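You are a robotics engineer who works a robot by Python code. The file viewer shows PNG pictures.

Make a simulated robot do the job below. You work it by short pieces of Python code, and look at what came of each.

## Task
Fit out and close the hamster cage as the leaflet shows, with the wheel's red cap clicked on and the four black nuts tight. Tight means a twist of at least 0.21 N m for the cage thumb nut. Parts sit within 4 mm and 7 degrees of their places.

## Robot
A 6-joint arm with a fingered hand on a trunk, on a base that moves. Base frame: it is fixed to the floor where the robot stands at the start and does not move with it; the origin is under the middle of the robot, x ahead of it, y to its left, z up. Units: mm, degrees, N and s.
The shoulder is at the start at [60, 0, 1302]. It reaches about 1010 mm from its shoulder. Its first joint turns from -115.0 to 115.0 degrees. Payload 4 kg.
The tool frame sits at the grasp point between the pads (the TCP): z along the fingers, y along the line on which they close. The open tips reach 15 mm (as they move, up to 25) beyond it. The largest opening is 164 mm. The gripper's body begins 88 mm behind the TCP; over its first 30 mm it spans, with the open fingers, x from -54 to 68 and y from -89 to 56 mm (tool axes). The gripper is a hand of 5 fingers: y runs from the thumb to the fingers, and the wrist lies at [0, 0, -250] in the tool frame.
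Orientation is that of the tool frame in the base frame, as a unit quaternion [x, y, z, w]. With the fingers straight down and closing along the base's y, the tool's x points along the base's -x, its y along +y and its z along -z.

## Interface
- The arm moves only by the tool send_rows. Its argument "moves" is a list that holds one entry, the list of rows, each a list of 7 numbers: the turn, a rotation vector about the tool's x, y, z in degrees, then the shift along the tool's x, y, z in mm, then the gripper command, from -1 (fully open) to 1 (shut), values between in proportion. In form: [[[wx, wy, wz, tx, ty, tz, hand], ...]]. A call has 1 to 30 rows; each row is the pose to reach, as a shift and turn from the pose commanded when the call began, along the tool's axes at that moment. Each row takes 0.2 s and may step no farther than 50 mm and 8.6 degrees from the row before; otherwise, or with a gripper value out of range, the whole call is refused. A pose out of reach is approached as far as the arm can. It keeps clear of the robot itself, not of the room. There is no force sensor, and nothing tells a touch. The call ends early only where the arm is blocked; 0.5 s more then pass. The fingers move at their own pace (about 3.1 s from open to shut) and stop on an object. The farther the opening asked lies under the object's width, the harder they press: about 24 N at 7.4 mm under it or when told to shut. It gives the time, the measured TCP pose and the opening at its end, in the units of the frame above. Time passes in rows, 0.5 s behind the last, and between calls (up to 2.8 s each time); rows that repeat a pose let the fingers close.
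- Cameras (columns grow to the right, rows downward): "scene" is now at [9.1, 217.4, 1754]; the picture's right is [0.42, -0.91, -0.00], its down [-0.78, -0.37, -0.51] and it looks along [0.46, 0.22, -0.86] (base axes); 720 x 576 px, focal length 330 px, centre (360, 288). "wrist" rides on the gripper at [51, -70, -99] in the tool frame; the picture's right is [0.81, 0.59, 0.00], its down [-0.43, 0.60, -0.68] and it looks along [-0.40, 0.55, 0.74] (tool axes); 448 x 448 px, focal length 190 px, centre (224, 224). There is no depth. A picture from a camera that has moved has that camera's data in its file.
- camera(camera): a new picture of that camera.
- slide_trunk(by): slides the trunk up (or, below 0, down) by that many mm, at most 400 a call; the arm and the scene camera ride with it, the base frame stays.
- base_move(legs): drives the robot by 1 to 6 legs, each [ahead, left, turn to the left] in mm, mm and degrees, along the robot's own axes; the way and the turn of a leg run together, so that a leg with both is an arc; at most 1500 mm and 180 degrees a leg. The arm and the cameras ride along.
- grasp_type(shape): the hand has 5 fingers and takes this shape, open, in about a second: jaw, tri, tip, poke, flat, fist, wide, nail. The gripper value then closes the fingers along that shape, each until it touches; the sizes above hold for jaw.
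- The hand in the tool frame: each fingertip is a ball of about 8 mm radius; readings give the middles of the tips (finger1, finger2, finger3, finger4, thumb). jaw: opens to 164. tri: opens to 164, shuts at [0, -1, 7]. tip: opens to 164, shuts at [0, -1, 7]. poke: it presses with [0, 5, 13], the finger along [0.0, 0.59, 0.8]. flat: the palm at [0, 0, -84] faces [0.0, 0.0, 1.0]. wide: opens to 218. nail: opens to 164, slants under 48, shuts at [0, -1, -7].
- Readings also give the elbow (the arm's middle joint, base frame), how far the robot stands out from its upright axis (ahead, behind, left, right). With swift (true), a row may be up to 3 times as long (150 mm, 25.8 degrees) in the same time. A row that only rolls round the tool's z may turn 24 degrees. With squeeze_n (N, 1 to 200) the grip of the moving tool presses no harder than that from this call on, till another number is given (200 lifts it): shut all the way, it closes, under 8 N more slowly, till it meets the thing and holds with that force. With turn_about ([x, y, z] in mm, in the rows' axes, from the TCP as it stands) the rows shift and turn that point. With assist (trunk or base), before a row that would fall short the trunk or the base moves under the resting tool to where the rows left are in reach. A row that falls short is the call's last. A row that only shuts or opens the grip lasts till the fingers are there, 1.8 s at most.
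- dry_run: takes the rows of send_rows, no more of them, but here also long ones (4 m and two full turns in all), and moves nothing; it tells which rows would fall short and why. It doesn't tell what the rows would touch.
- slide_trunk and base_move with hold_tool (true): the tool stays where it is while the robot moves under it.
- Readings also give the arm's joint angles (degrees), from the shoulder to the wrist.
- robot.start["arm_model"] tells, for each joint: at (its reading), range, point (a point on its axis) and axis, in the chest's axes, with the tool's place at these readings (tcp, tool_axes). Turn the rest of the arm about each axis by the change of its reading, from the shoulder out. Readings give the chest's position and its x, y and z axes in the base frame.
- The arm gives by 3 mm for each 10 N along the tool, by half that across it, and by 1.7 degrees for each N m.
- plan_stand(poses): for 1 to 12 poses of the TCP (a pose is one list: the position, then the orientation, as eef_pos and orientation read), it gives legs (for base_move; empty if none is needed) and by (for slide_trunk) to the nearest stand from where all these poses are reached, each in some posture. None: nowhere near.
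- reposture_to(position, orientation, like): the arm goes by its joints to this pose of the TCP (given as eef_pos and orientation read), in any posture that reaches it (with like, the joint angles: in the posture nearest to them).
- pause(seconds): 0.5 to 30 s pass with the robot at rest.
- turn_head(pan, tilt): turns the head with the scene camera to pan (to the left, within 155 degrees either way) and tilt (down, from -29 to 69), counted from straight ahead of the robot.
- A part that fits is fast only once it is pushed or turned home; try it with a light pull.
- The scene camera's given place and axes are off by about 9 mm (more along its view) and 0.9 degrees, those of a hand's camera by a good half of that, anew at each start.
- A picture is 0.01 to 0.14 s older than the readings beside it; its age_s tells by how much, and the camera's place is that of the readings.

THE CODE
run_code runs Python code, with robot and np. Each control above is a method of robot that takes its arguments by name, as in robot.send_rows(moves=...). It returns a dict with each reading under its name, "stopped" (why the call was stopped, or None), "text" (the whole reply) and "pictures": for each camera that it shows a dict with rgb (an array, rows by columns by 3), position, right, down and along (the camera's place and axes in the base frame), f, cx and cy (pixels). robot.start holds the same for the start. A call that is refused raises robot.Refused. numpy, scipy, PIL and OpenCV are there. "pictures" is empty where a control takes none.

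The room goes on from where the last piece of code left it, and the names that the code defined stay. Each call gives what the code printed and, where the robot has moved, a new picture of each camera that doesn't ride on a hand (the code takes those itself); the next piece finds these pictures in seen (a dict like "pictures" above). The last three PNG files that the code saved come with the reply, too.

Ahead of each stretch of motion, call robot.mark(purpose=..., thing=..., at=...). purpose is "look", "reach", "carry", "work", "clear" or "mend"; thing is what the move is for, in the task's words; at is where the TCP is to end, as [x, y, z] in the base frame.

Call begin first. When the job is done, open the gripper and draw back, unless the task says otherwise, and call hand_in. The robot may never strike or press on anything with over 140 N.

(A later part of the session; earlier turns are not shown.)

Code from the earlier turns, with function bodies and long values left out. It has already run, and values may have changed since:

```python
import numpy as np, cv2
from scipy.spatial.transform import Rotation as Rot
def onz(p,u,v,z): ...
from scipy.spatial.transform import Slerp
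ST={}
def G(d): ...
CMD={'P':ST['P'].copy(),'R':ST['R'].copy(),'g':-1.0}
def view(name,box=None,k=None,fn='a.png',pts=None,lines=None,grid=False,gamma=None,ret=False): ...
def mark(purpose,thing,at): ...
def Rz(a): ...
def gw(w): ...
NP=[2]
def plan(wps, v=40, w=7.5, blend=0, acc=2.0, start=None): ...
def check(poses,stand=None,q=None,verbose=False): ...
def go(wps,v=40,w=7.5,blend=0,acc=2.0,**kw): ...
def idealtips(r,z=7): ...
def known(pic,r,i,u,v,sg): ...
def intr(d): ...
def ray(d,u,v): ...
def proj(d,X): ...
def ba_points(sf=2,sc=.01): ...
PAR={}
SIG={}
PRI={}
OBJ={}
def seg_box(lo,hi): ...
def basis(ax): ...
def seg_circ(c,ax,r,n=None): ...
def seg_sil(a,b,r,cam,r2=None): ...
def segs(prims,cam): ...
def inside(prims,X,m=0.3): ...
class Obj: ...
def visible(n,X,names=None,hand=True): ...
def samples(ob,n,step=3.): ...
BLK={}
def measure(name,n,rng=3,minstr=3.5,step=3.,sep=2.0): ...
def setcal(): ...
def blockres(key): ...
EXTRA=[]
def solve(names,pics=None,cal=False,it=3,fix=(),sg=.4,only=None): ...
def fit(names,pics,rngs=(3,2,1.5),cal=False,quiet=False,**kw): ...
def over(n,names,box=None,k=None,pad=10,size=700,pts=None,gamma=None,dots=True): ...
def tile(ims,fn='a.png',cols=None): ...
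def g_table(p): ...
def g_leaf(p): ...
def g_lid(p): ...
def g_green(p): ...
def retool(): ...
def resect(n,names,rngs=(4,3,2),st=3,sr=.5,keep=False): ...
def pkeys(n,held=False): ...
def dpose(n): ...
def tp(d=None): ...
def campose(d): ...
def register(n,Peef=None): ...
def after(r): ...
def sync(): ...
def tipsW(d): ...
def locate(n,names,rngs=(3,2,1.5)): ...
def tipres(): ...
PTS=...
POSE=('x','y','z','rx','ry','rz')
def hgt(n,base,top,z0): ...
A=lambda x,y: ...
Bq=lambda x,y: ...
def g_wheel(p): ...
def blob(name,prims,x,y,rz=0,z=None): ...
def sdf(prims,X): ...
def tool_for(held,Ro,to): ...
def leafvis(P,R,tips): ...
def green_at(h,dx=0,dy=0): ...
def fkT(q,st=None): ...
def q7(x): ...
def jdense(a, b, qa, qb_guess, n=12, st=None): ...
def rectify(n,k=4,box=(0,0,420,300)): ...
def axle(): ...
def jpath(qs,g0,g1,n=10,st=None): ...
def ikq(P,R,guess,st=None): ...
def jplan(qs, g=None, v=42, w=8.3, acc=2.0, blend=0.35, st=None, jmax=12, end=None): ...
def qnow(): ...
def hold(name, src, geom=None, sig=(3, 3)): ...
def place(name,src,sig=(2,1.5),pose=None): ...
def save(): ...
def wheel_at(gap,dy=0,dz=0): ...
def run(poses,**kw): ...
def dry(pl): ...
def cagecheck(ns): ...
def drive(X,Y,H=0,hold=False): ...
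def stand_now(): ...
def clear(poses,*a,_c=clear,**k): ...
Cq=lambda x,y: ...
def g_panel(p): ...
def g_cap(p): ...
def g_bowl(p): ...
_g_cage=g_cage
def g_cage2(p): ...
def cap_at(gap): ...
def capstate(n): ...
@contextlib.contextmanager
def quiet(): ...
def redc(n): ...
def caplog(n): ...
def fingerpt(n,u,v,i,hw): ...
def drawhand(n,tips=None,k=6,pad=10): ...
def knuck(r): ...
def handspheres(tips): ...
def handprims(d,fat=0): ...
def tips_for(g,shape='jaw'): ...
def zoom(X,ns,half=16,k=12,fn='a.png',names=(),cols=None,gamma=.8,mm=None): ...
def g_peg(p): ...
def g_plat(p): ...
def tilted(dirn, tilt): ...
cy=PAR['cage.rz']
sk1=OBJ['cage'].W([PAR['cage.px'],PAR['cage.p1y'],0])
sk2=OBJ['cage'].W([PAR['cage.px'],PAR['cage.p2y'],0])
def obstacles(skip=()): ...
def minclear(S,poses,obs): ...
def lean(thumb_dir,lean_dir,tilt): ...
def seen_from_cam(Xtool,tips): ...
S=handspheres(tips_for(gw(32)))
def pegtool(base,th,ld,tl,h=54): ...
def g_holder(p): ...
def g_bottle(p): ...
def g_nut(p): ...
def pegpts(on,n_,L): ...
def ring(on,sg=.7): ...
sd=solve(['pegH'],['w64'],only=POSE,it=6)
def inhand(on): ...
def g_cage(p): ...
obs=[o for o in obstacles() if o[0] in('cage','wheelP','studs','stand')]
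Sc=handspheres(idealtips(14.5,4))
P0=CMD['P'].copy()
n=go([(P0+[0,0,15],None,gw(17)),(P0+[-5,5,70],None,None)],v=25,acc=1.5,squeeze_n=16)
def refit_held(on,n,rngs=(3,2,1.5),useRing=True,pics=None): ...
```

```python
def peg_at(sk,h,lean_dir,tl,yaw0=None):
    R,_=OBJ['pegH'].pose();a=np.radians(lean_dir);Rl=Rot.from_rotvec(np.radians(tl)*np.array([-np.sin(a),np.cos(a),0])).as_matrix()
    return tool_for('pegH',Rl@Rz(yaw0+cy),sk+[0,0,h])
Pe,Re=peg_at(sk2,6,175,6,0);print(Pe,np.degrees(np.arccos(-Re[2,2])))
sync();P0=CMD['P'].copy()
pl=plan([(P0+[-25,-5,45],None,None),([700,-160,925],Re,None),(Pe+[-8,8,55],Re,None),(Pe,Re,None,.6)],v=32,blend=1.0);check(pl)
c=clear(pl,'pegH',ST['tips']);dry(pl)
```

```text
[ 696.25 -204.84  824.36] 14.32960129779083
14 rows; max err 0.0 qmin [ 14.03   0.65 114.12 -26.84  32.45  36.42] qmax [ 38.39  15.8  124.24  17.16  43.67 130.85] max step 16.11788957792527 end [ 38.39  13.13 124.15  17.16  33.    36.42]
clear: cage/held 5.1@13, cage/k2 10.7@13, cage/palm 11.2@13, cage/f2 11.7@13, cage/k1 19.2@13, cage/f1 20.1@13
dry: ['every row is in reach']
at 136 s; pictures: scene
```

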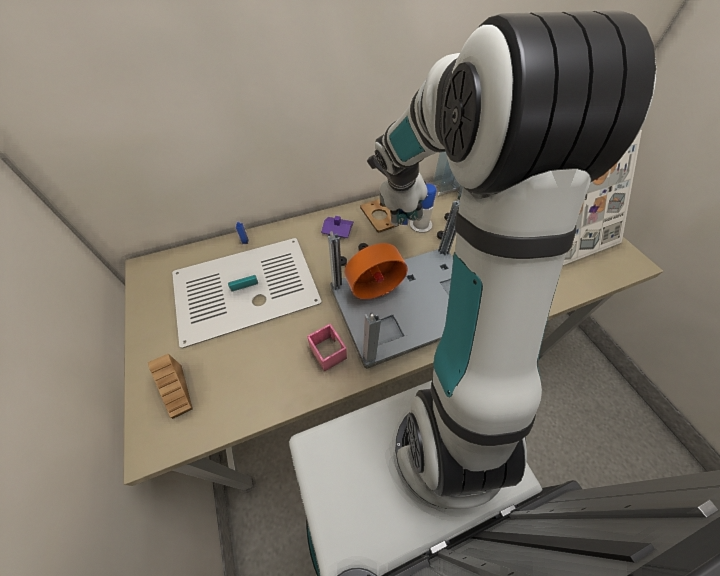

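```python
Pe,Re=peg_at(sk2,10,175,4,0)
pl=plan([(P0+[-25,-5,45],None,None),([700,-160,925],Re,None),(Pe+[-8,8,55],Re,None),(Pe,Re,None,.6)],v=32,blend=1.0)
if clear(pl,'pegH',ST['tips'])>6 and dry(pl):
    n=run(pl);locate(n,['cage','table','wheelP']);refit_held('pegH',n,(2,1.5));print('foot-socket',OBJ['pegH'].W([0,0,0])-sk2)
    tile([over('w%d'%n,['pegH','cage'],(0,0,448,330),2),over('w%d'%n,['pegH','cage'],(190,160,255,225),10,gamma=.7)])
```

```text
clear: cage/palm 5.7@13, cage/k2 7.6@13, cage/f2 8.6@13, cage/held 9.4@13, cage/k1 17.7@13, cage/f1 18.3@13, studs/palm 19.9@13, studs/k2 23.3@7.5, studs/f2 24.3@7.5
at 136 s; pictures: none, as the robot has not moved
```

```python
Pe,Re=peg_at(sk2,10,175,5,0)
pl=plan([(P0+[-25,-5,45],None,None),([700,-160,925],Re,None),(Pe+[-8,8,55],Re,None),(Pe,Re,None,.6)],v=32,blend=1.0)
if clear(pl,'pegH',ST['tips'])>6 and dry(pl):
    n=run(pl);locate(n,['cage','table','wheelP']);refit_held('pegH',n,(2,1.5));print('foot-socket',OBJ['pegH'].W([0,0,0])-sk2)
    tile([over('w%d'%n,['pegH','cage'],(0,0,448,330),2),over('w%d'%n,['pegH','cage'],(190,160,255,225),10,gamma=.7)])
```

```text
clear: cage/palm 8.4@13, cage/k2 9.1@13, cage/held 9.3@13, cage/f2 10.1@13, cage/k1 18.4@13, cage/f1 19.1@13, studs/palm 22.7@13, studs/k2 24.3@7.5
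dry: ['every row is in reach']
pic 66 t 138.7 stopped None P [ 695.76 -205.47  827.09] err [-1.48 -0.54 -1.34] rot err [-0.05  0.13  0.04] w 24.7 q [ 38.4  12.8   0.  123.4  15.2  34.7  38.3] chest [ 245.33   53.16 1001.8 ]
w66 dp [-1.26 -0.45  1.09  0.07  0.16 -0.03] sd [0.05 0.1  0.06] {'cage': (178, 0.74), 'table': (20, 0.24)} tool [ 694.5  -205.92  828.19]
pegH {'x': '-7.27+-0.37', 'y': '-3.13+-0.41', 'z': '54.85+-0.68', 'rx': '-5.47+-0.45', 'ry': '16.67+-0.32', 'rz': '-0.93+-1.46', 'w': np.float64(15.13), 'h': np.float64(65.13), 'pl': np.float64(9.95), 'pr': np.float64(3.09)}
pegH     {'w66': (42, 0.32)}
pegH world origin [ 699.7  -202.31  773.13] axis [-0.1  -0.03  0.99] tilt from vertical 6.0 | in tool [-7.27 -3.13 54.85] axis [ 0.13  0.02 -0.99] tilt 7.4
foot-socket [-1.4   1.13 11.66]
a.png [(896, 660), (650, 650)]
at 139 s; pictures: scene, a.png
```

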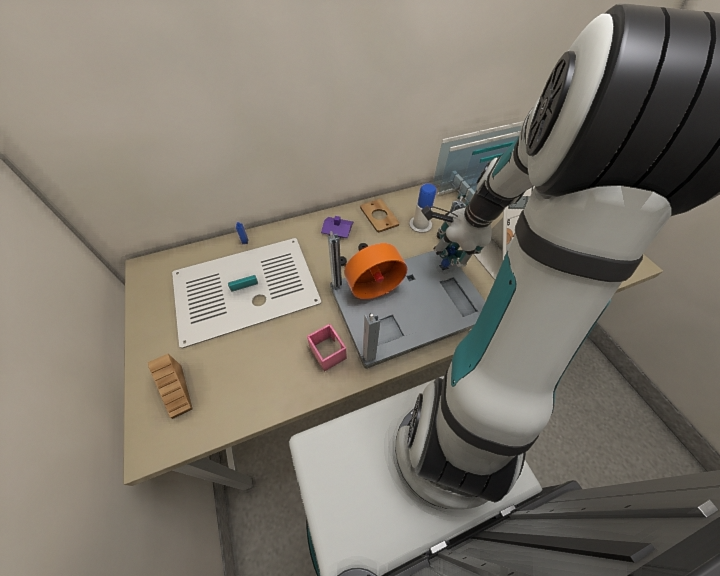

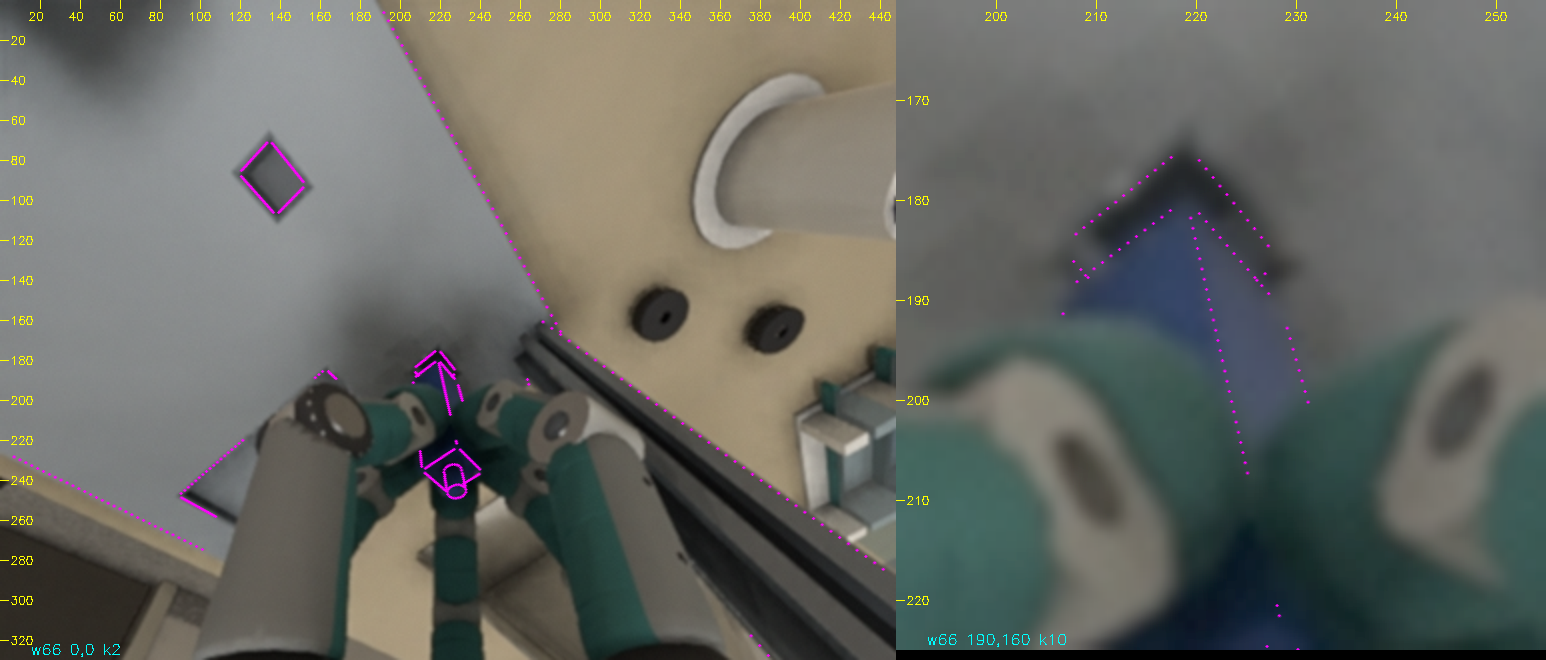

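```python
for k in POSE: PAR['pegH.'+k]=PRI['pegH.'+k]
refit_held('pegH',65,(2,1.5),useRing=False)
view('w66',(108,58,166,118),10,'a.png',grid=True,gamma=.7)
zc=PAR['cage.z'];Rc,tc=OBJ['cage'].pose()
for u,v in[(134.5,66),(156,93),(138.5,110.5),(116.5,86),(219,172.5),(230.7,186.8),(206.5,185)]: print((onz('w66',u,v,zc)-tc)@Rc)
print('foot-socket',OBJ['pegH'].W([0,0,0])-sk2,'corner',OBJ['pegH'].W([7.56,7.56,0]),OBJ['pegH'].pose()[0])
```

```text
pegH {'x': '-8.58+-0.47', 'y': '-2.03+-0.59', 'z': '54.10+-1.29', 'rx': '-8.20+-0.43', 'ry': '15.20+-0.32', 'rz': '-1.17+-0.85', 'w': np.float64(15.13), 'h': np.float64(65.13), 'pl': np.float64(9.95), 'pr': np.float64(3.09)}
pegH     {'w65': (46, 0.2)}
pegH world origin [ 698.28 -203.45  773.56] axis [-0.08  0.02  1.  ] tilt from vertical 4.5 | in tool [-8.58 -2.03 54.1 ] axis [ 0.15 -0.03 -0.99] tilt 8.8
a.png w66 box (108, 58, 166, 118) k 10
[ 66.96 -21.16   0.  ]
[ 66.92 -40.31   0.  ]
[ 48.17 -40.2    0.  ]
[ 48.14 -21.27   0.  ]
[  66.53 -119.28    0.  ]
[  66.73 -139.07    0.  ]
[  49.13 -121.2     0.  ]
foot-socket [-2.81 -0.01 12.08] corner [ 705.7  -195.77  773.99] [[ 1.   -0.02 -0.08]
 [ 0.02  1.    0.02]
 [ 0.08 -0.02  1.  ]]
at 139 s; pictures: a.png
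```

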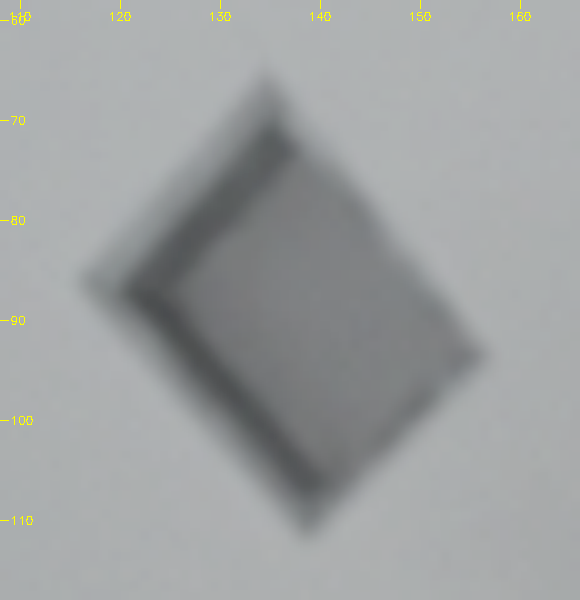

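```python
PAR['cage.ph']=PRI['cage.ph']=9.5;SIG['cage.ph']=.3
for k in list(BLK):
    if k[0]=='cage': del BLK[k]
sync();P0=CMD['P'].copy()
n=go([(P0+[3.2,.4,-5],None,None),(P0+[3.4,.4,-10],None,None)],v=4,acc=1)
locate(n,['cage','table','nut2','nut3','holder']);print('foot-socket',OBJ['pegH'].W([0,0,0])-sk2,'dev',tp()[0]-CMD['P'])
tile([over('w%d'%n,['pegH','cage'],(190,160,255,225),10,gamma=.7),over('w%d'%n,['pegH'],(190,160,255,225),10,gamma=.7,dots=False)])
```

```text
pic 67 t 139.7 stopped None P [ 700.   -206.4   817.84] err [ 2.1  -0.88 -0.35] rot err [-0.14 -0.14  0.05] w 24.7 q [ 38.2  14.4   0.  123.1  15.6  33.4  38. ] chest [ 245.4   53.1 1001.8]
w67 dp [-1.53 -0.14  0.15  0.13  0.07  0.03] sd [0.04 0.08 0.09] {'cage': (191, 0.65), 'table': (21, 0.58), 'nut2': (39, 0.24), 'nut3': (41, 0.42), 'holder': (109, 0.37)} tool [ 698.47 -206.54  817.98]
foot-socket [ 1.22 -0.64  1.88] dev [ 0.57 -1.02 -0.2 ]
a.png [(650, 650), (650, 650)]
at 140 s; pictures: scene, a.png
```

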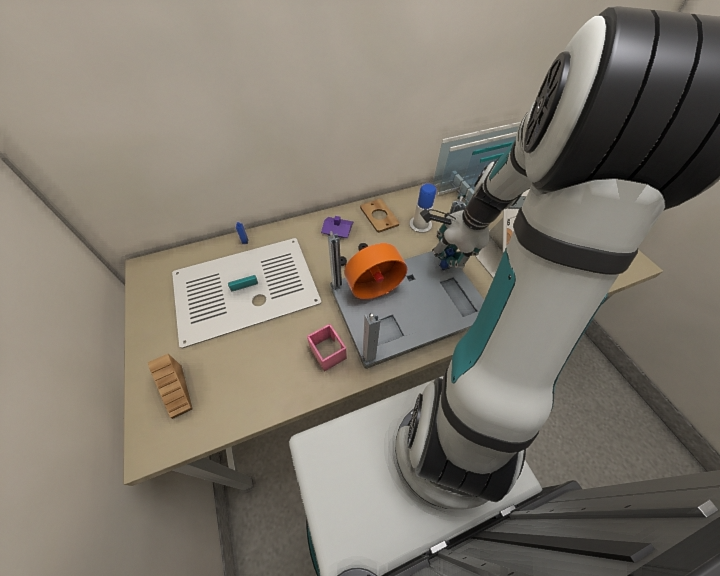

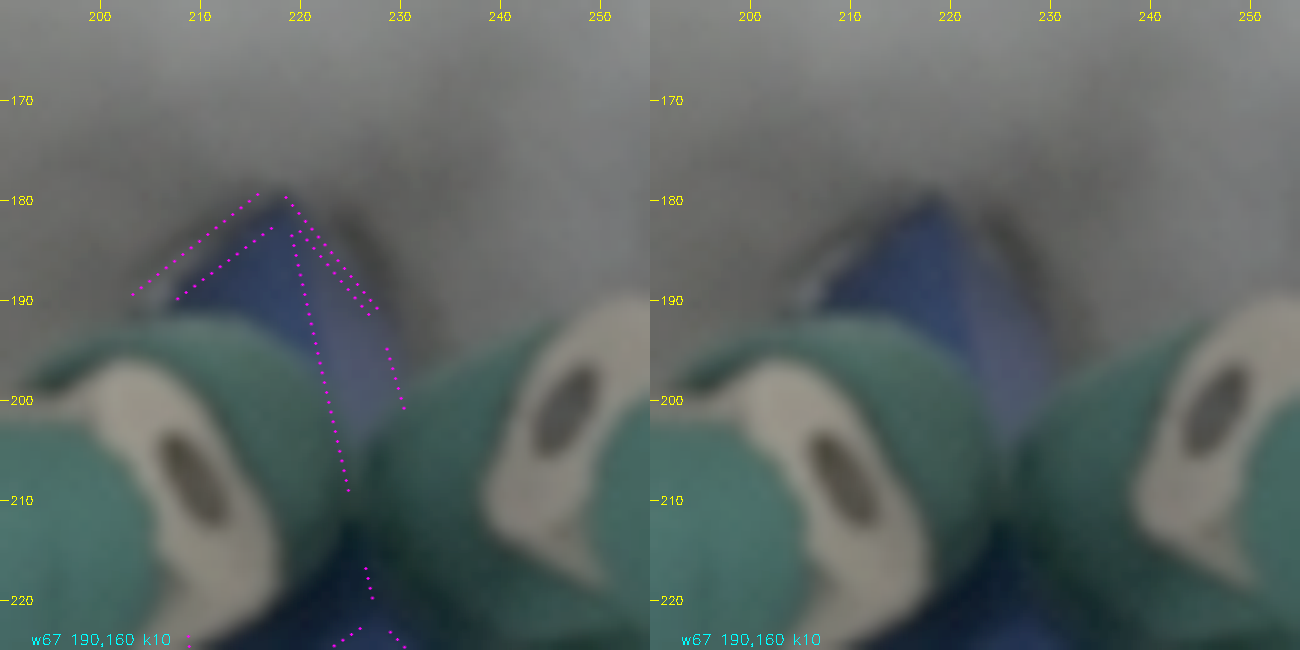

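```python
sync();P0=CMD['P'].copy()
n=go([(P0+[-1.7,0,-.5],None,None),(P0+[-1.5,0,-8],None,None)],v=3,acc=1)
def pegchk(n,sk,names):
    locate(n,names);print('foot-socket',OBJ['pegH'].W([0,0,0])-sk,'dev',tp()[0]-CMD['P'],ST['tips'].ravel())
    u=proj('w%d'%n,sk);b=(u[0]-28,u[1]-25,u[0]+32,u[1]+65)
    tile([over('w%d'%n,['pegH','cage'],b,8,gamma=.7),over('w%d'%n,['pegH'],b,8,gamma=.7,dots=False)])
pegchk(n,sk2,['cage','table','nut2','nut3','holder'])
```

```text
pic 68 t 141.0 stopped None P [ 699.5  -205.59  809.72] err [ 2.52  0.96 -0.26] rot err [-0.2  -0.12 -0.09] w 24.7 q [ 38.   15.3   0.  123.5  15.9  32.1  37.6] chest [ 245.03   53.91 1001.8 ]
w68 dp [-1.35 -0.51 -0.22  0.15  0.11  0.06] sd [0.04 0.08 0.08] {'cage': (192, 0.61), 'table': (16, 0.58), 'nut2': (43, 0.25), 'nut3': (42, 0.38), 'holder': (114, 0.32)} tool [ 698.14 -206.1   809.51]
foot-socket [ 0.89 -0.24 -6.6 ] dev [ 1.17  0.44 -0.48] [ 11.7  -3.7   2.9   6.8  10.2   3.5  -7.3   9.2   3.5 -14.8  -5.7   4.    0.  -17.6   4.2]
a.png [(480, 720), (480, 720)]
at 141 s; pictures: scene, a.png
```

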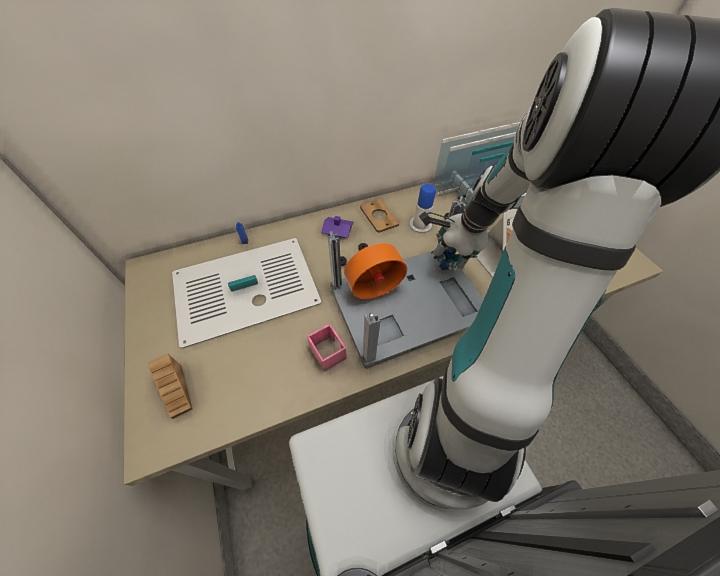

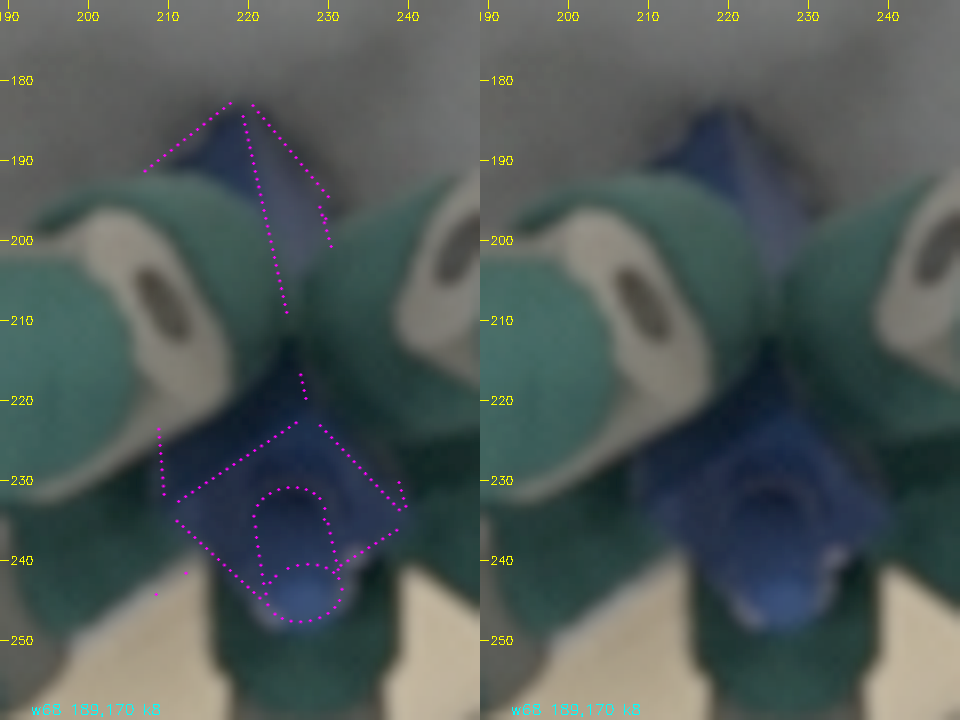

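```python
P0=CMD['P'].copy();mark('work','first blue post',P0+[1.5,0,-9])
n=go([(P0+[1.5,0,-9],None,None)],v=3,acc=1)
pegchk(n,sk2,['cage','table','nut2','nut3','holder'])
```

```text
pic 69 t 142.3 stopped None P [ 699.24 -206.07  801.  ] err [0.76 0.47 0.02] rot err [-0.19  0.03  0.11] w 24.7 q [ 38.   16.3   0.  123.6  16.3  31.1  37.2] chest [ 245.11   53.85 1001.8 ]
w69 dp [-0.52  0.03  0.16  0.16  0.02 -0.07] sd [0.04 0.06 0.08] {'cage': (191, 0.56), 'table': (16, 0.63), 'nut2': (44, 0.41), 'nut3': (43, 0.35), 'holder': (116, 0.34)} tool [ 698.72 -206.04  801.16]
foot-socket [  1.41  -0.16 -14.94] dev [0.24 0.5  0.18] [ 11.7  -3.7   2.9   6.8  10.2   3.5  -7.3   9.2   3.5 -14.8  -5.7   4.    0.  -17.6   4.2]
a.png [(480, 720), (480, 720)]
at 142 s; pictures: scene, a.png
```

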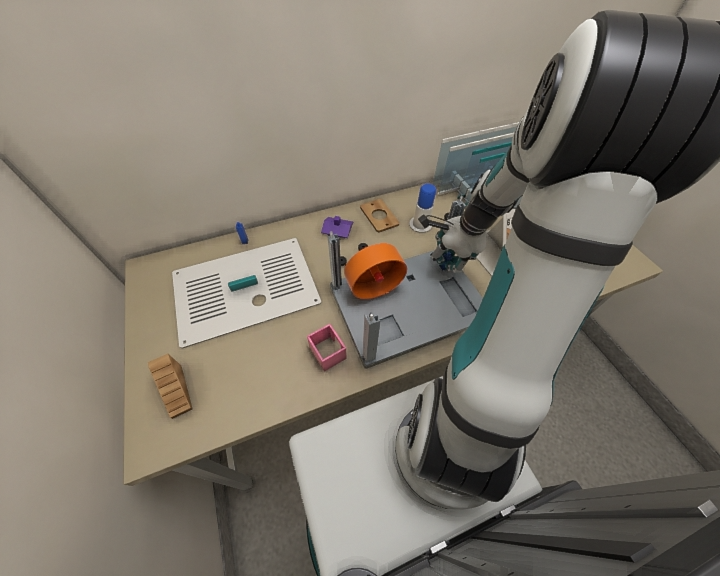

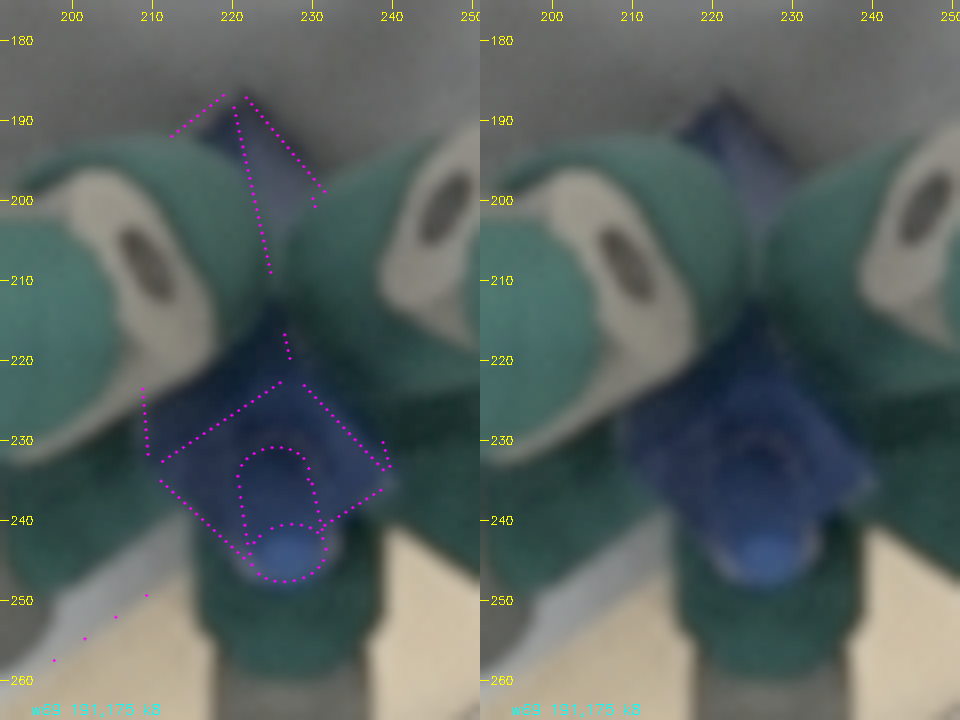

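```python
P0=CMD['P'].copy()
n=go([(P0+[0.3,0,-5.5],None,None)],v=3,acc=1)
locate(n,['cage','table','nut2','nut3','holder']);print('foot-socket',OBJ['pegH'].W([0,0,0])-sk2,'dev',tp()[0]-CMD['P'],ST['tips'].ravel())
```

```text
pic 70 t 143.1 stopped None P [ 700.65 -205.6   799.54] err [1.87 0.94 4.06] rot err [-0.31 -0.11 -0.1 ] w 25.0 q [ 37.9  16.6   0.  123.5  16.4  30.7  37.2] chest [ 244.75   53.88 1001.9 ]
w70 dp [-1.49 -0.38 -0.57  0.17  0.11  0.08] sd [0.04 0.07 0.08] {'cage': (188, 0.49), 'table': (16, 0.8), 'nut2': (44, 0.34), 'nut3': (43, 0.41), 'holder': (119, 0.28)} tool [ 699.15 -205.99  798.97]
foot-socket [  1.9   -0.22 -17.13] dev [0.38 0.55 3.49] [ 11.7  -3.7   2.9   6.8  10.2   3.5  -6.2   9.8   3.2 -14.8  -5.7   4.    0.  -17.6   4.2]
at 143 s; pictures: scene
```

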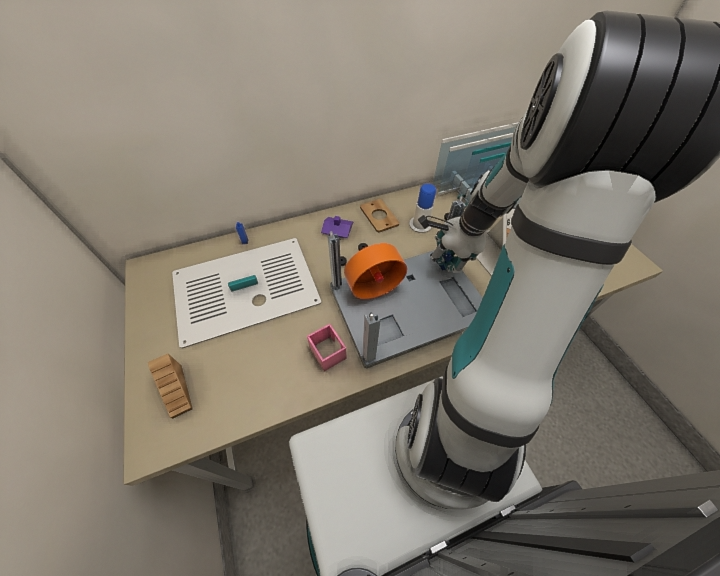

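```python
place('peg1P','pegH',pose=(Rz(cy),sk2-[0,0,17]));OBJ['pegH'].pics=[OBJ['pegH'].pics[0],NP[0]-1]
y2=PAR['peg2.rz']+180;Pk,Rk=pegtool(OBJ['peg2'].W([0,0,0]),y2,y2,30,54)
P0=CMD['P']+[-1,0,3.5];R0=CMD['R'].copy();g0=gw(33)
pl1=[(P0,R0,CMD['g']),(P0,R0,g0)]+plan([(P0+[-4,2,30],R0,g0,.5),(P0+[-10,20,110],R0,g0)],v=30,blend=.7,start=(P0,R0,g0))
mark('clear','first blue post',pl1[-1][0])
if clear(pl1[1:],skip=('peg1P',))>2 and dry(pl1):
    n=run(pl1);locate(n,['cage','table','nut2','nut3','holder']);fit(['peg1P'],['w%d'%n,'s%d'%n],(2,1.5),only=POSE)
    tile([over('w%d'%n,['peg1P'],(180,120,280,240),7,gamma=.7)])
    sync();P0=CMD['P'].copy();Rm=Slerp([0,1],Rot.from_matrix([R0,Rk]))(.5).as_matrix()
    pl=plan([(P0+[25,40,70],None,None),([860,60,975],Rm,gw(44)),(Pk+[-15,0,95],Rk,gw(44)),(Pk+[0,0,40],Rk,gw(44),.7)],v=45,w=8.3,blend=1.3);check(pl);clear(pl+[(Pk,Rk,gw(44))],skip=('peg2',));dry(pl)
```

```text
clear: cage/f2 6.8@0, cage/palm 7.1@0, cage/k2 9.5@0, cage/f1 16.1@0, cage/f4 17.4@0, cage/k1 17.6@0, cage/f3 19.4@0, cage/th 23.3@0
dry: ['every row is in reach']
pic 71 t 146.1 stopped None P [ 689.77 -185.77  908.38] err [ 2.    0.78 -0.61] rot err [-0.18 -0.29 -0.01] w 33.6 q [ 36.7   2.3   0.  122.8  11.7  45.2  44.3] chest [ 244.94   54.11 1001.8 ]
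w71 dp [-1.89 -0.15  0.01  0.03  0.03  0.04] sd [0.13 0.12 0.12] {'cage': (172, 0.43), 'table': (33, 0.21), 'nut2': (25, 0.18), 'nut3': (24, 0.26), 'holder': (106, 0.47)} tool [ 687.88 -185.92  908.38]
peg1P {'x': '700.87+-0.62', 'y': '-202.95+-0.96', 'z': '745.32+-0.87', 'rx': '0.32+-0.95', 'ry': '0.79+-0.60', 'rz': '-0.54+-1.17', 'w': np.float64(15.13), 'h': np.float64(65.13), 'pl': np.float64(9.95), 'pr': np.float64(3.09)}
peg1P     {'w71': (31, 0.22), 's71': (10, 0.33)}
a.png [(700, 840)]
17 rows; max err 0.0 qmin [-23.19  -2.22  83.81 -29.23  33.88  45.4 ] qmax [ 35.74  40.06 122.23  11.37  51.45  58.62] max step 6.440814645798335 end [-22.95  40.06  83.81 -29.23  33.88  54.29]
clear: cage/f2 15.5@0
dry: ['every row is in reach']
at 146 s; pictures: scene, a.png
```

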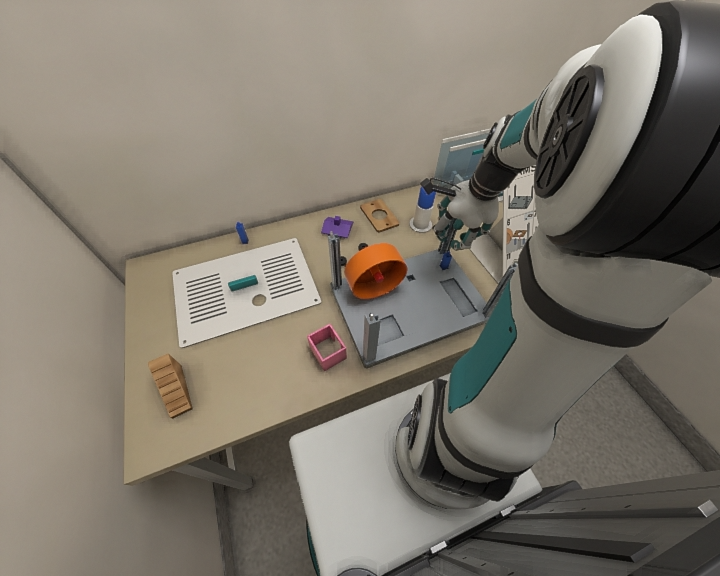

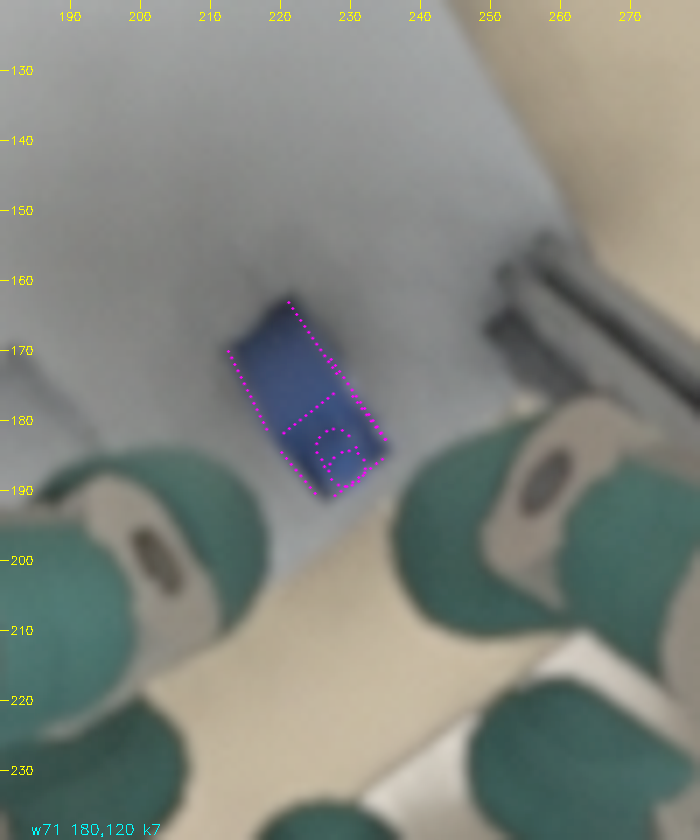

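```python
import inspect
print(Pk,Rk, OBJ['peg2'].pose(), y2)
mark('reach','second blue post',Pk)
n=run(pl)
print(n, ST['P'], CMD['P'])
locate(n,['peg2'])
zoom(OBJ['peg2'].W([0,0,35]),['w%d'%n],half=50,k=8,names=['peg2'])
```

```text
[991.6  272.57 798.43] [[ 0.17  0.85  0.49]
 [ 0.98 -0.15 -0.09]
 [ 0.    0.5  -0.87]] (array([[ 0.98,  0.17,  0.  ],
       [-0.17,  0.98,  0.  ],
       [ 0.  ,  0.  ,  1.  ]]), array([994.06, 272.14, 740.1 ])) 170.03719982901225
pic 72 t 150.4 stopped None P [991.41 276.51 841.63] err [-0.19  3.94  3.2 ] rot err [ 0.29  0.1  -0.15] w 45.4 q [-23.1  39.1   0.   84.5 -29.2  34.1  54.7] chest [ 247.11   56.47 1000.7 ]
72 [991.41 276.51 841.63] [991.6  272.57 838.43]
w72 dp [-1.37 -0.68 -0.64 -0.01  0.02  0.01] sd [0.32 0.24 0.3 ] {'peg2': (64, 0.41)} tool [990.04 275.84 841.  ]
a.png [(800, 800)]
at 150 s; pictures: scene, a.png
```

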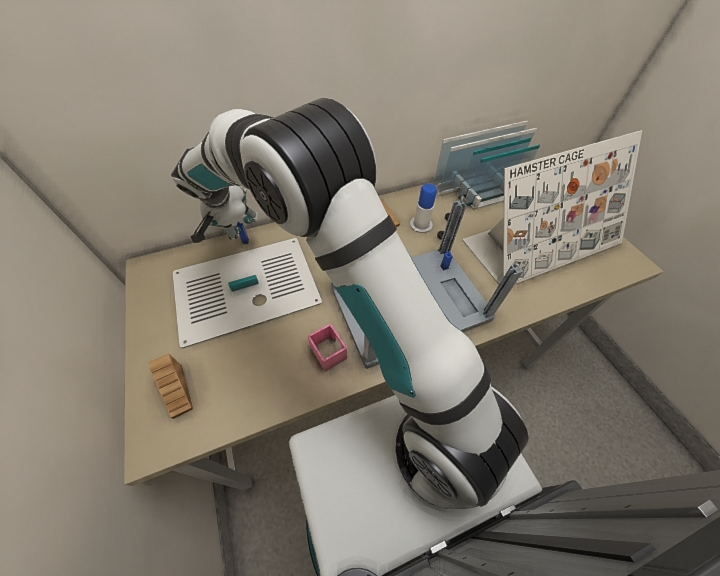

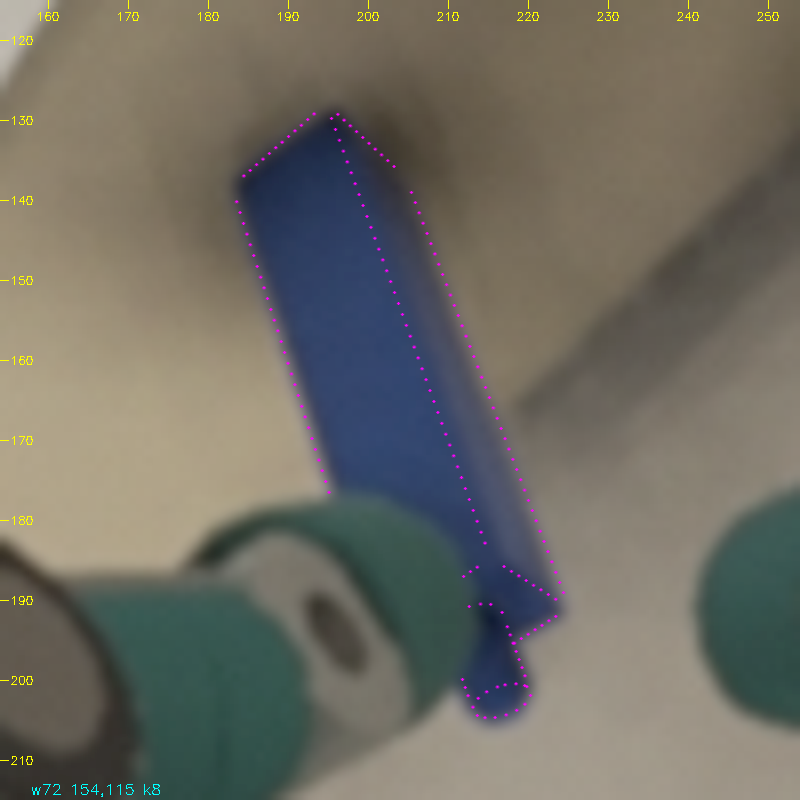

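```python
print([ (k,o.held,o.pics) for k,o in OBJ.items()])
print(OBJ['peg2'].geom(OBJ['peg2'].p()))
obs=obstacles(skip=('peg2','pegH','table'))
for gw_ in (21,30):
  S=handspheres(tips_for(gw(gw_)))
  for th in (270,):
    for tl in (10,15,18,20,25):
        row=[]
        for h in (38,42,46,50,55,60):
            R=lean(th,270,tl)
            # peg tilt = tl-9
            pt=np.radians(max(tl-9,0))
            c=sk1+np.array([0,-np.sin(pt)*(h+5),h]);P=c-R[:,2]*5
            row.append(round(minclear(S,[(P,R)],obs),1))
        print(gw_,th,tl,row)
from PIL import Image
Image.fromarray(G('w72')['rgb']).resize((896,896),Image.BICUBIC).save('a.png')
```

```text
[('table', False, None), ('cage', False, None), ('leaf', False, None), ('lid', False, None), ('green', False, [0, 6]), ('greenH', True, [7, 15]), ('wheel', False, [0, 19]), ('houseB', False, [0, 999]), ('rampB', False, [0, 999]), ('wall', False, [0, 999]), ('studs', False, [0, 999]), ('stand', False, [16, 999]), ('wheelH', True, [20, 26]), ('wheelP', False, [27, 999]), ('cap', False, [0, 32]), ('bowl', False, [0, 999]), ('L1', False, [0, 999]), ('L2', False, [0, 999]), ('S1', False, [0, 999]), ('S2', False, [0, 999]), ('rack', False, [0, 999]), ('cap2', False, [34, 35]), ('capH', True, [36, 57]), ('capP', False, [58, 999]), ('peg1', False, [0, 63]), ('peg2', False, [0, 999]), ('plat', False, [0, 999]), ('holder', False, [0, 999]), ('bottle', False, [0, 999]), ('nut0', False, [0, 999]), ('nut1', False, [0, 999]), ('nut2', False, [0, 999]), ('nut3', False, [0, 999]), ('pegH', True, [64, 70]), ('peg1P', False, [71, 999])]
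[('box', (np.float64(-7.563134645969703), np.float64(-7.563134645969703), 0), (np.float64(7.563134645969703), np.float64(7.563134645969703), np.float64(65.13184723259407))), ('cyl', (0, 0, np.float64(65.13184723259407)), (0, 0, np.float64(75.07943449966822)), np.float64(3.090464356136618))]
21 270 10 [-6.5, -5.8, -4.9, -3.8, -2.2, -0.3]
21 270 15 [2.1, 3.2, 4.5, 5.9, 8.0, 9.8]
21 270 18 [7.4, 8.7, 10.2, 11.8, 13.7, 15.3]
21 270 20 [10.1, 11.1, 11.8, 13.2, 15.8, 15.5]
21 270 25 [2.5, 3.9, 4.1, 4.7, 6.3, 5.1]
30 270 10 [-7.7, -7.1, -6.3, -5.2, -3.5, -1.8]
30 270 15 [0.6, 1.8, 3.1, 4.6, 6.1, 7.5]
30 270 18 [5.9, 7.3, 8.9, 10.0, 11.3, 12.7]
30 270 20 [7.8, 8.4, 9.3, 11.0, 13.8, 15.5]
30 270 25 [-0.1, 1.7, 1.4, 2.3, 5.0, 5.1]
at 150 s; pictures: a.png
```

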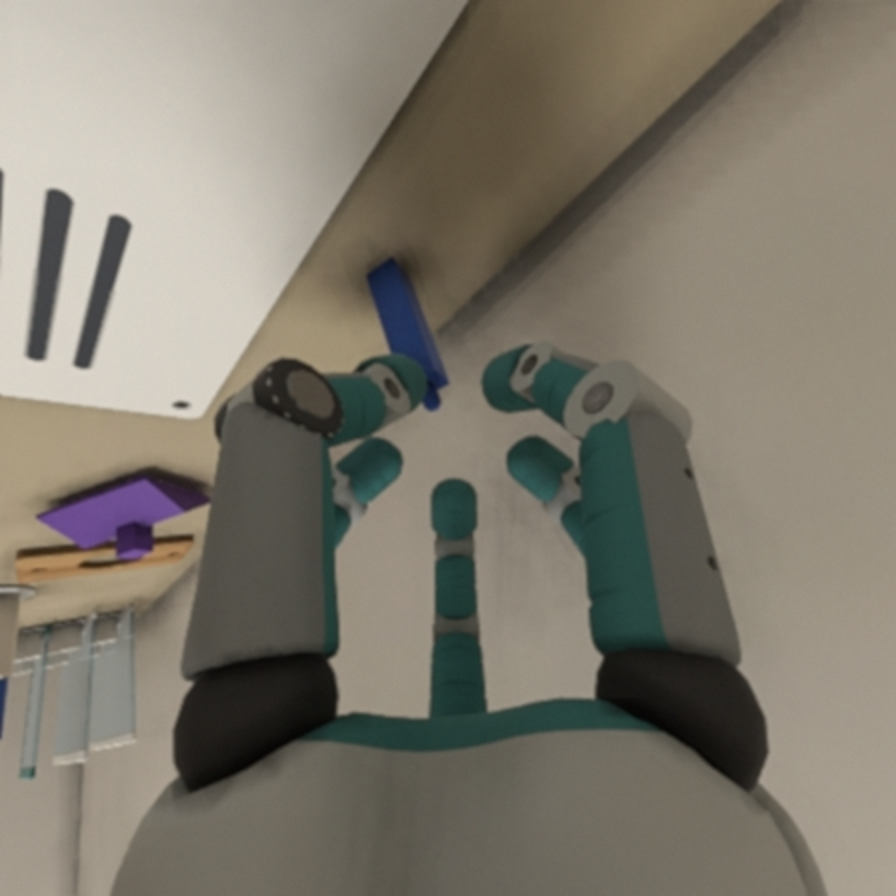

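```python
pl=plan([(Pk+[0.5,-1,-1],Rk,gw(42))],v=12)
n=run(pl)
locate(n,['peg2'])
P_,R_=tp()
c=tipsW('w%d'%n).mean(0);print('ring centre',c,'peg',OBJ['peg2'].W([0,0,54]))
zoom(OBJ['peg2'].W([0,0,40]),['w%d'%n],half=70,k=6,names=['peg2'])
```

```text
pic 73 t 152.0 stopped None P [992.6 274.1 799.3] err [0.5  2.53 1.87] rot err [ 0.13  0.13 -0.21] w 43.1 q [-22.8  42.8   0.   84.8 -32.3  30.5  58.2] chest [ 247.17   56.55 1000.7 ]
w73 dp [-0.65 -0.9   0.34  0.02 -0.01  0.01] sd [0.29 0.22 0.18] {'peg2': (81, 0.65)} tool [991.95 273.2  799.64]
ring centre [995.13 272.64 793.95] peg [994.06 272.14 794.1 ]
a.png [(840, 840)]
at 152 s; pictures: scene, a.png
```

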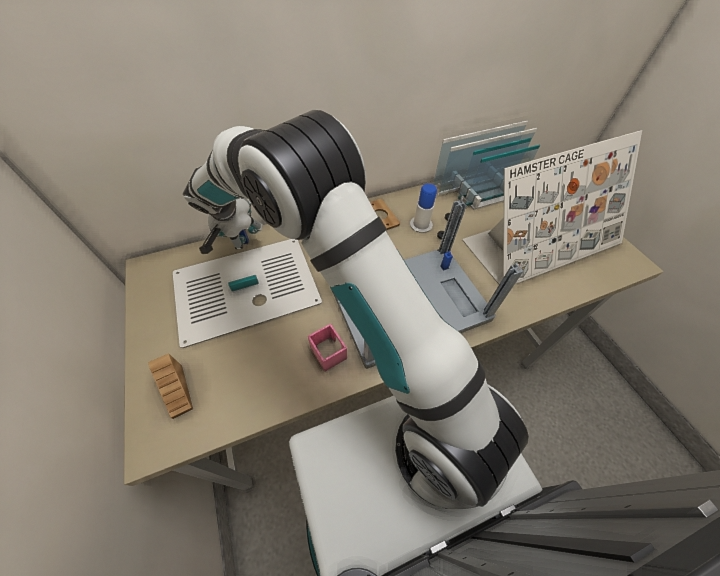

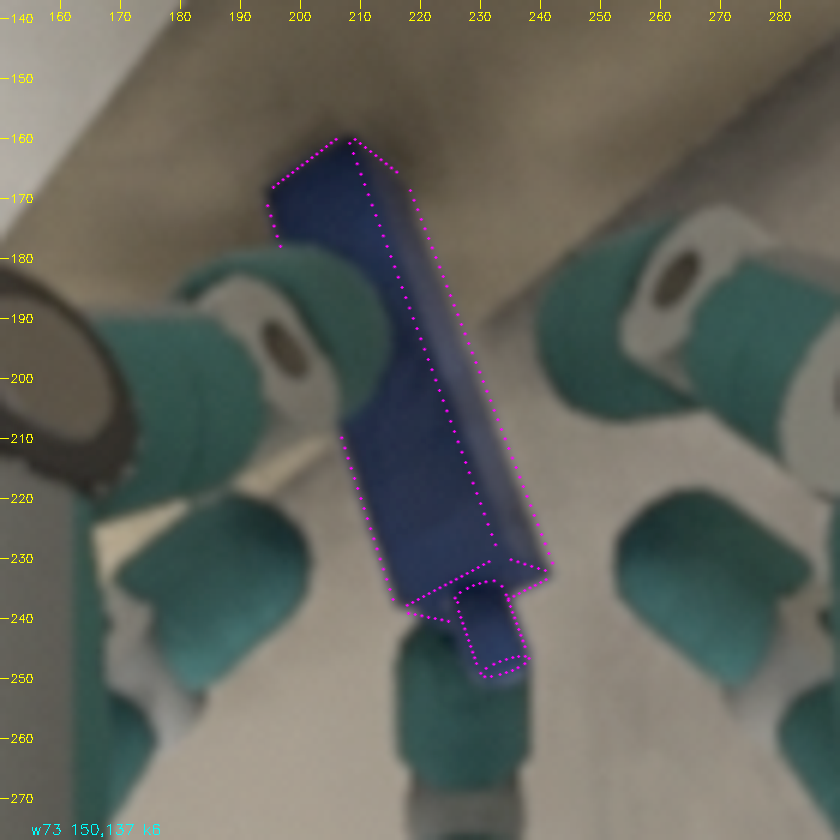

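```python
n=run([(CMD['P'],CMD['R'],gw(w_)) for w_ in (35,29,25,22,19,17,16)],squeeze_n=16)
print(ST['tips'])
zoom(OBJ['peg2'].W([0,0,40]),['w%d'%n],half=70,k=6,names=['peg2'])
```

```text
pic 74 t 155.2 stopped None P [992.62 274.05 799.28] err [0.52 2.49 1.85] rot err [ 0.14  0.15 -0.23] w 22.0 q [-22.8  42.8   0.   84.8 -32.2  30.5  58.2] chest [ 247.25   56.49 1000.7 ]
[[ 12.8  -4.    3.7]
 [  9.5  11.2   3.4]
 [ -6.4  10.5   3.8]
 [-13.8  -4.4   4.2]
 [ -0.4 -15.8   5.7]]
a.png [(840, 840)]
at 155 s; pictures: scene, a.png
```

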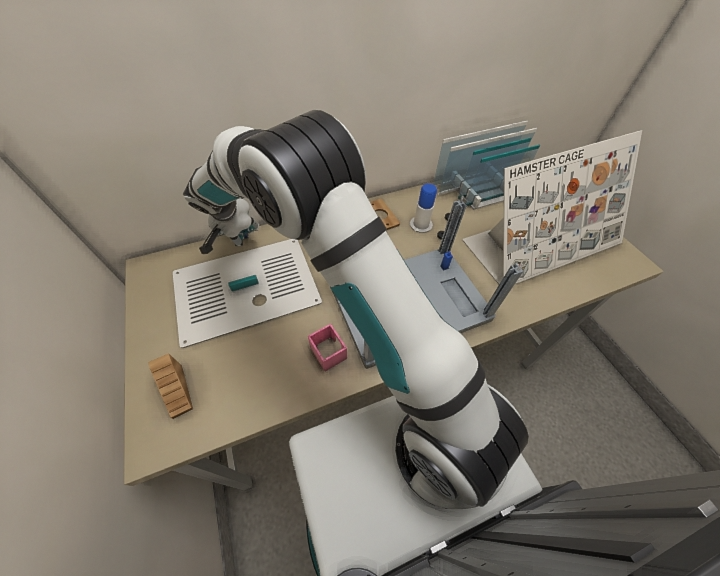

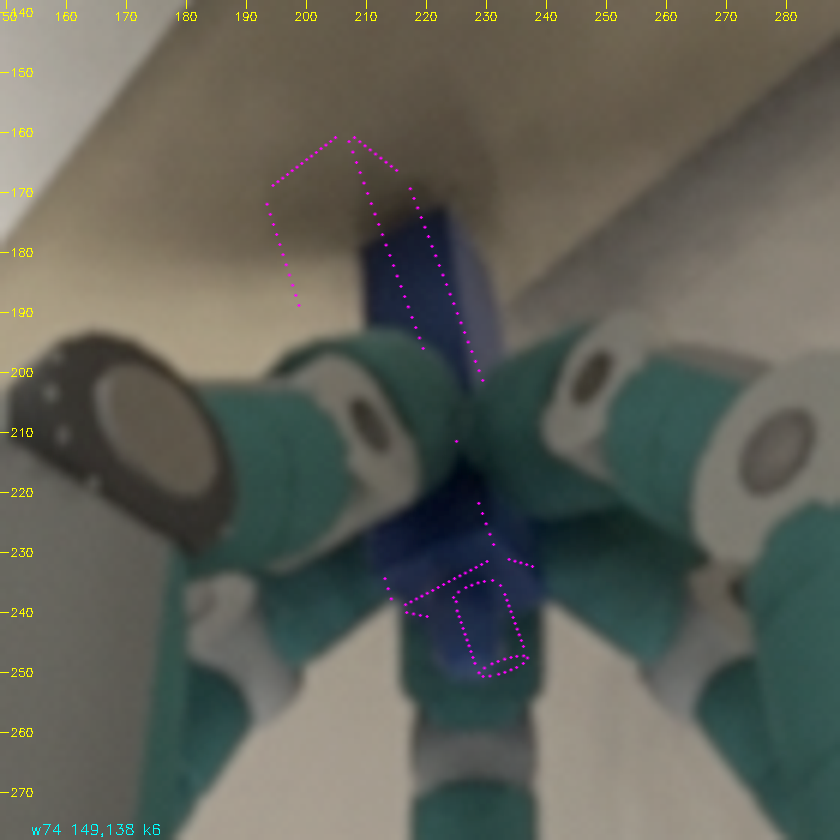

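```python
print(type(PTS),type(BLK),[p[0] for p in PTS][-8:], list(BLK.keys())[-10:] if isinstance(BLK,dict) else BLK[-3:])
print(OBJ['pegH'].keys, {k:PAR[v] for k,v in OBJ['pegH'].keys.items()})
tile([over('w74',[],(195,160,255,260),10,gamma=.55)])
```

```text
<class 'list'> <class 'dict'> ['cage', 'cage', 'cage', 'cage', 'stand', 'greenH', 'green', 'green'] [('holder', 'w70'), ('cage', 'w71'), ('table', 'w71'), ('nut2', 'w71'), ('nut3', 'w71'), ('holder', 'w71'), ('peg1P', 'w71'), ('peg1P', 's71'), ('peg2', 'w72'), ('peg2', 'w73')]
{'x': 'pegH.x', 'y': 'pegH.y', 'z': 'pegH.z', 'rx': 'pegH.rx', 'ry': 'pegH.ry', 'rz': 'pegH.rz', 'w': 'peg1.w', 'h': 'peg1.h', 'pl': 'peg1.pl', 'pr': 'peg1.pr'} {'x': np.float64(-8.58114049935343), 'y': np.float64(-2.0302702800310763), 'z': np.float64(54.10175787083711), 'rx': np.float64(-8.201112946140224), 'ry': np.float64(15.195148741036835), 'rz': np.float64(-1.166214034730329), 'w': np.float64(15.126269291939407), 'h': np.float64(65.13184723259407), 'pl': np.float64(9.947587267074148), 'pr': np.float64(3.090464356136618)}
a.png [(600, 1000)]
at 155 s; pictures: a.png
```

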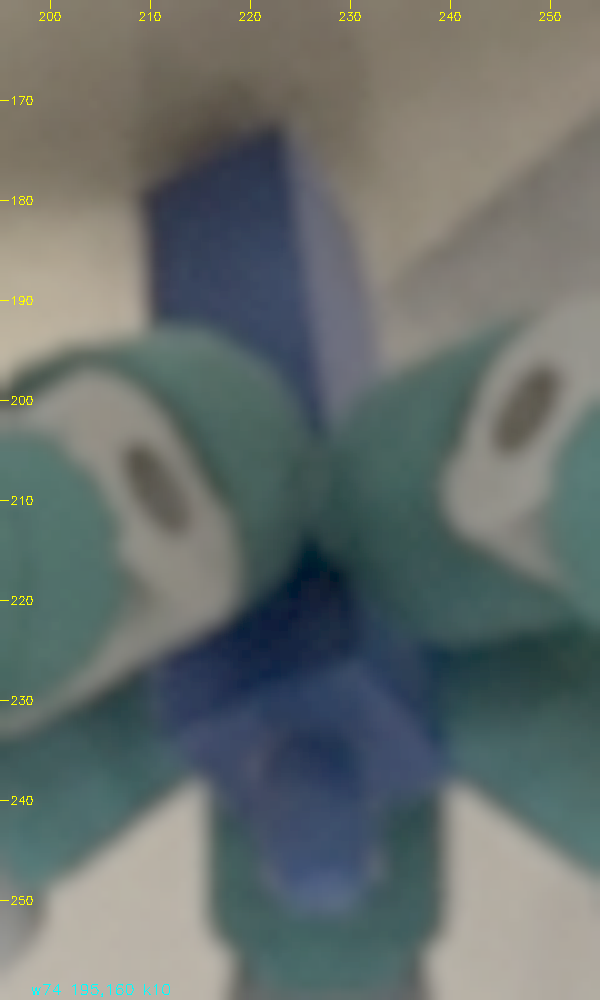

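```python
PTS[:]=[p for p in PTS if p[0]!='pegH']
for k in [k for k in BLK if k[0]=='pegH']: del BLK[k]
OBJ['peg2'].pics=[0,73]
hold('pegH','peg2',sig=(15,20))
OBJ['pegH'].pics=[74,999]
pegpts('pegH','w74',[((-1,1,0),223.2,172.2),((-1,-1,0),209,179.3),((-1,1,1),230,226),((-1,-1,1),211,233),((1,1,1),240,237),((0,0,2),227.5,248)])
EXTRA.append(ring('pegH'))
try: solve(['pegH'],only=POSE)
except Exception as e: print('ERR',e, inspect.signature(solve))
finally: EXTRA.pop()
inhand('pegH')
print(OBJ['pegH'].held,{k:PAR[v] for k,v in OBJ['pegH'].keys.items()})
tile([over('w74',['pegH'],(195,160,255,260),10,gamma=.55)])
```

```text
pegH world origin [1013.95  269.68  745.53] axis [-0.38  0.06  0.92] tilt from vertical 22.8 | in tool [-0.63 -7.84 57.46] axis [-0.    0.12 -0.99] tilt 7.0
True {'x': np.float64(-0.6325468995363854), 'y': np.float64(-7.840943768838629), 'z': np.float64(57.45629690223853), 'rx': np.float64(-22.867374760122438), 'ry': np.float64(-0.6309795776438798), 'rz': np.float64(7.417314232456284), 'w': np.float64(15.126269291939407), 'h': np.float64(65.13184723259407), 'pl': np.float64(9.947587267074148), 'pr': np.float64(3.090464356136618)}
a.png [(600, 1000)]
at 155 s; pictures: a.png
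```

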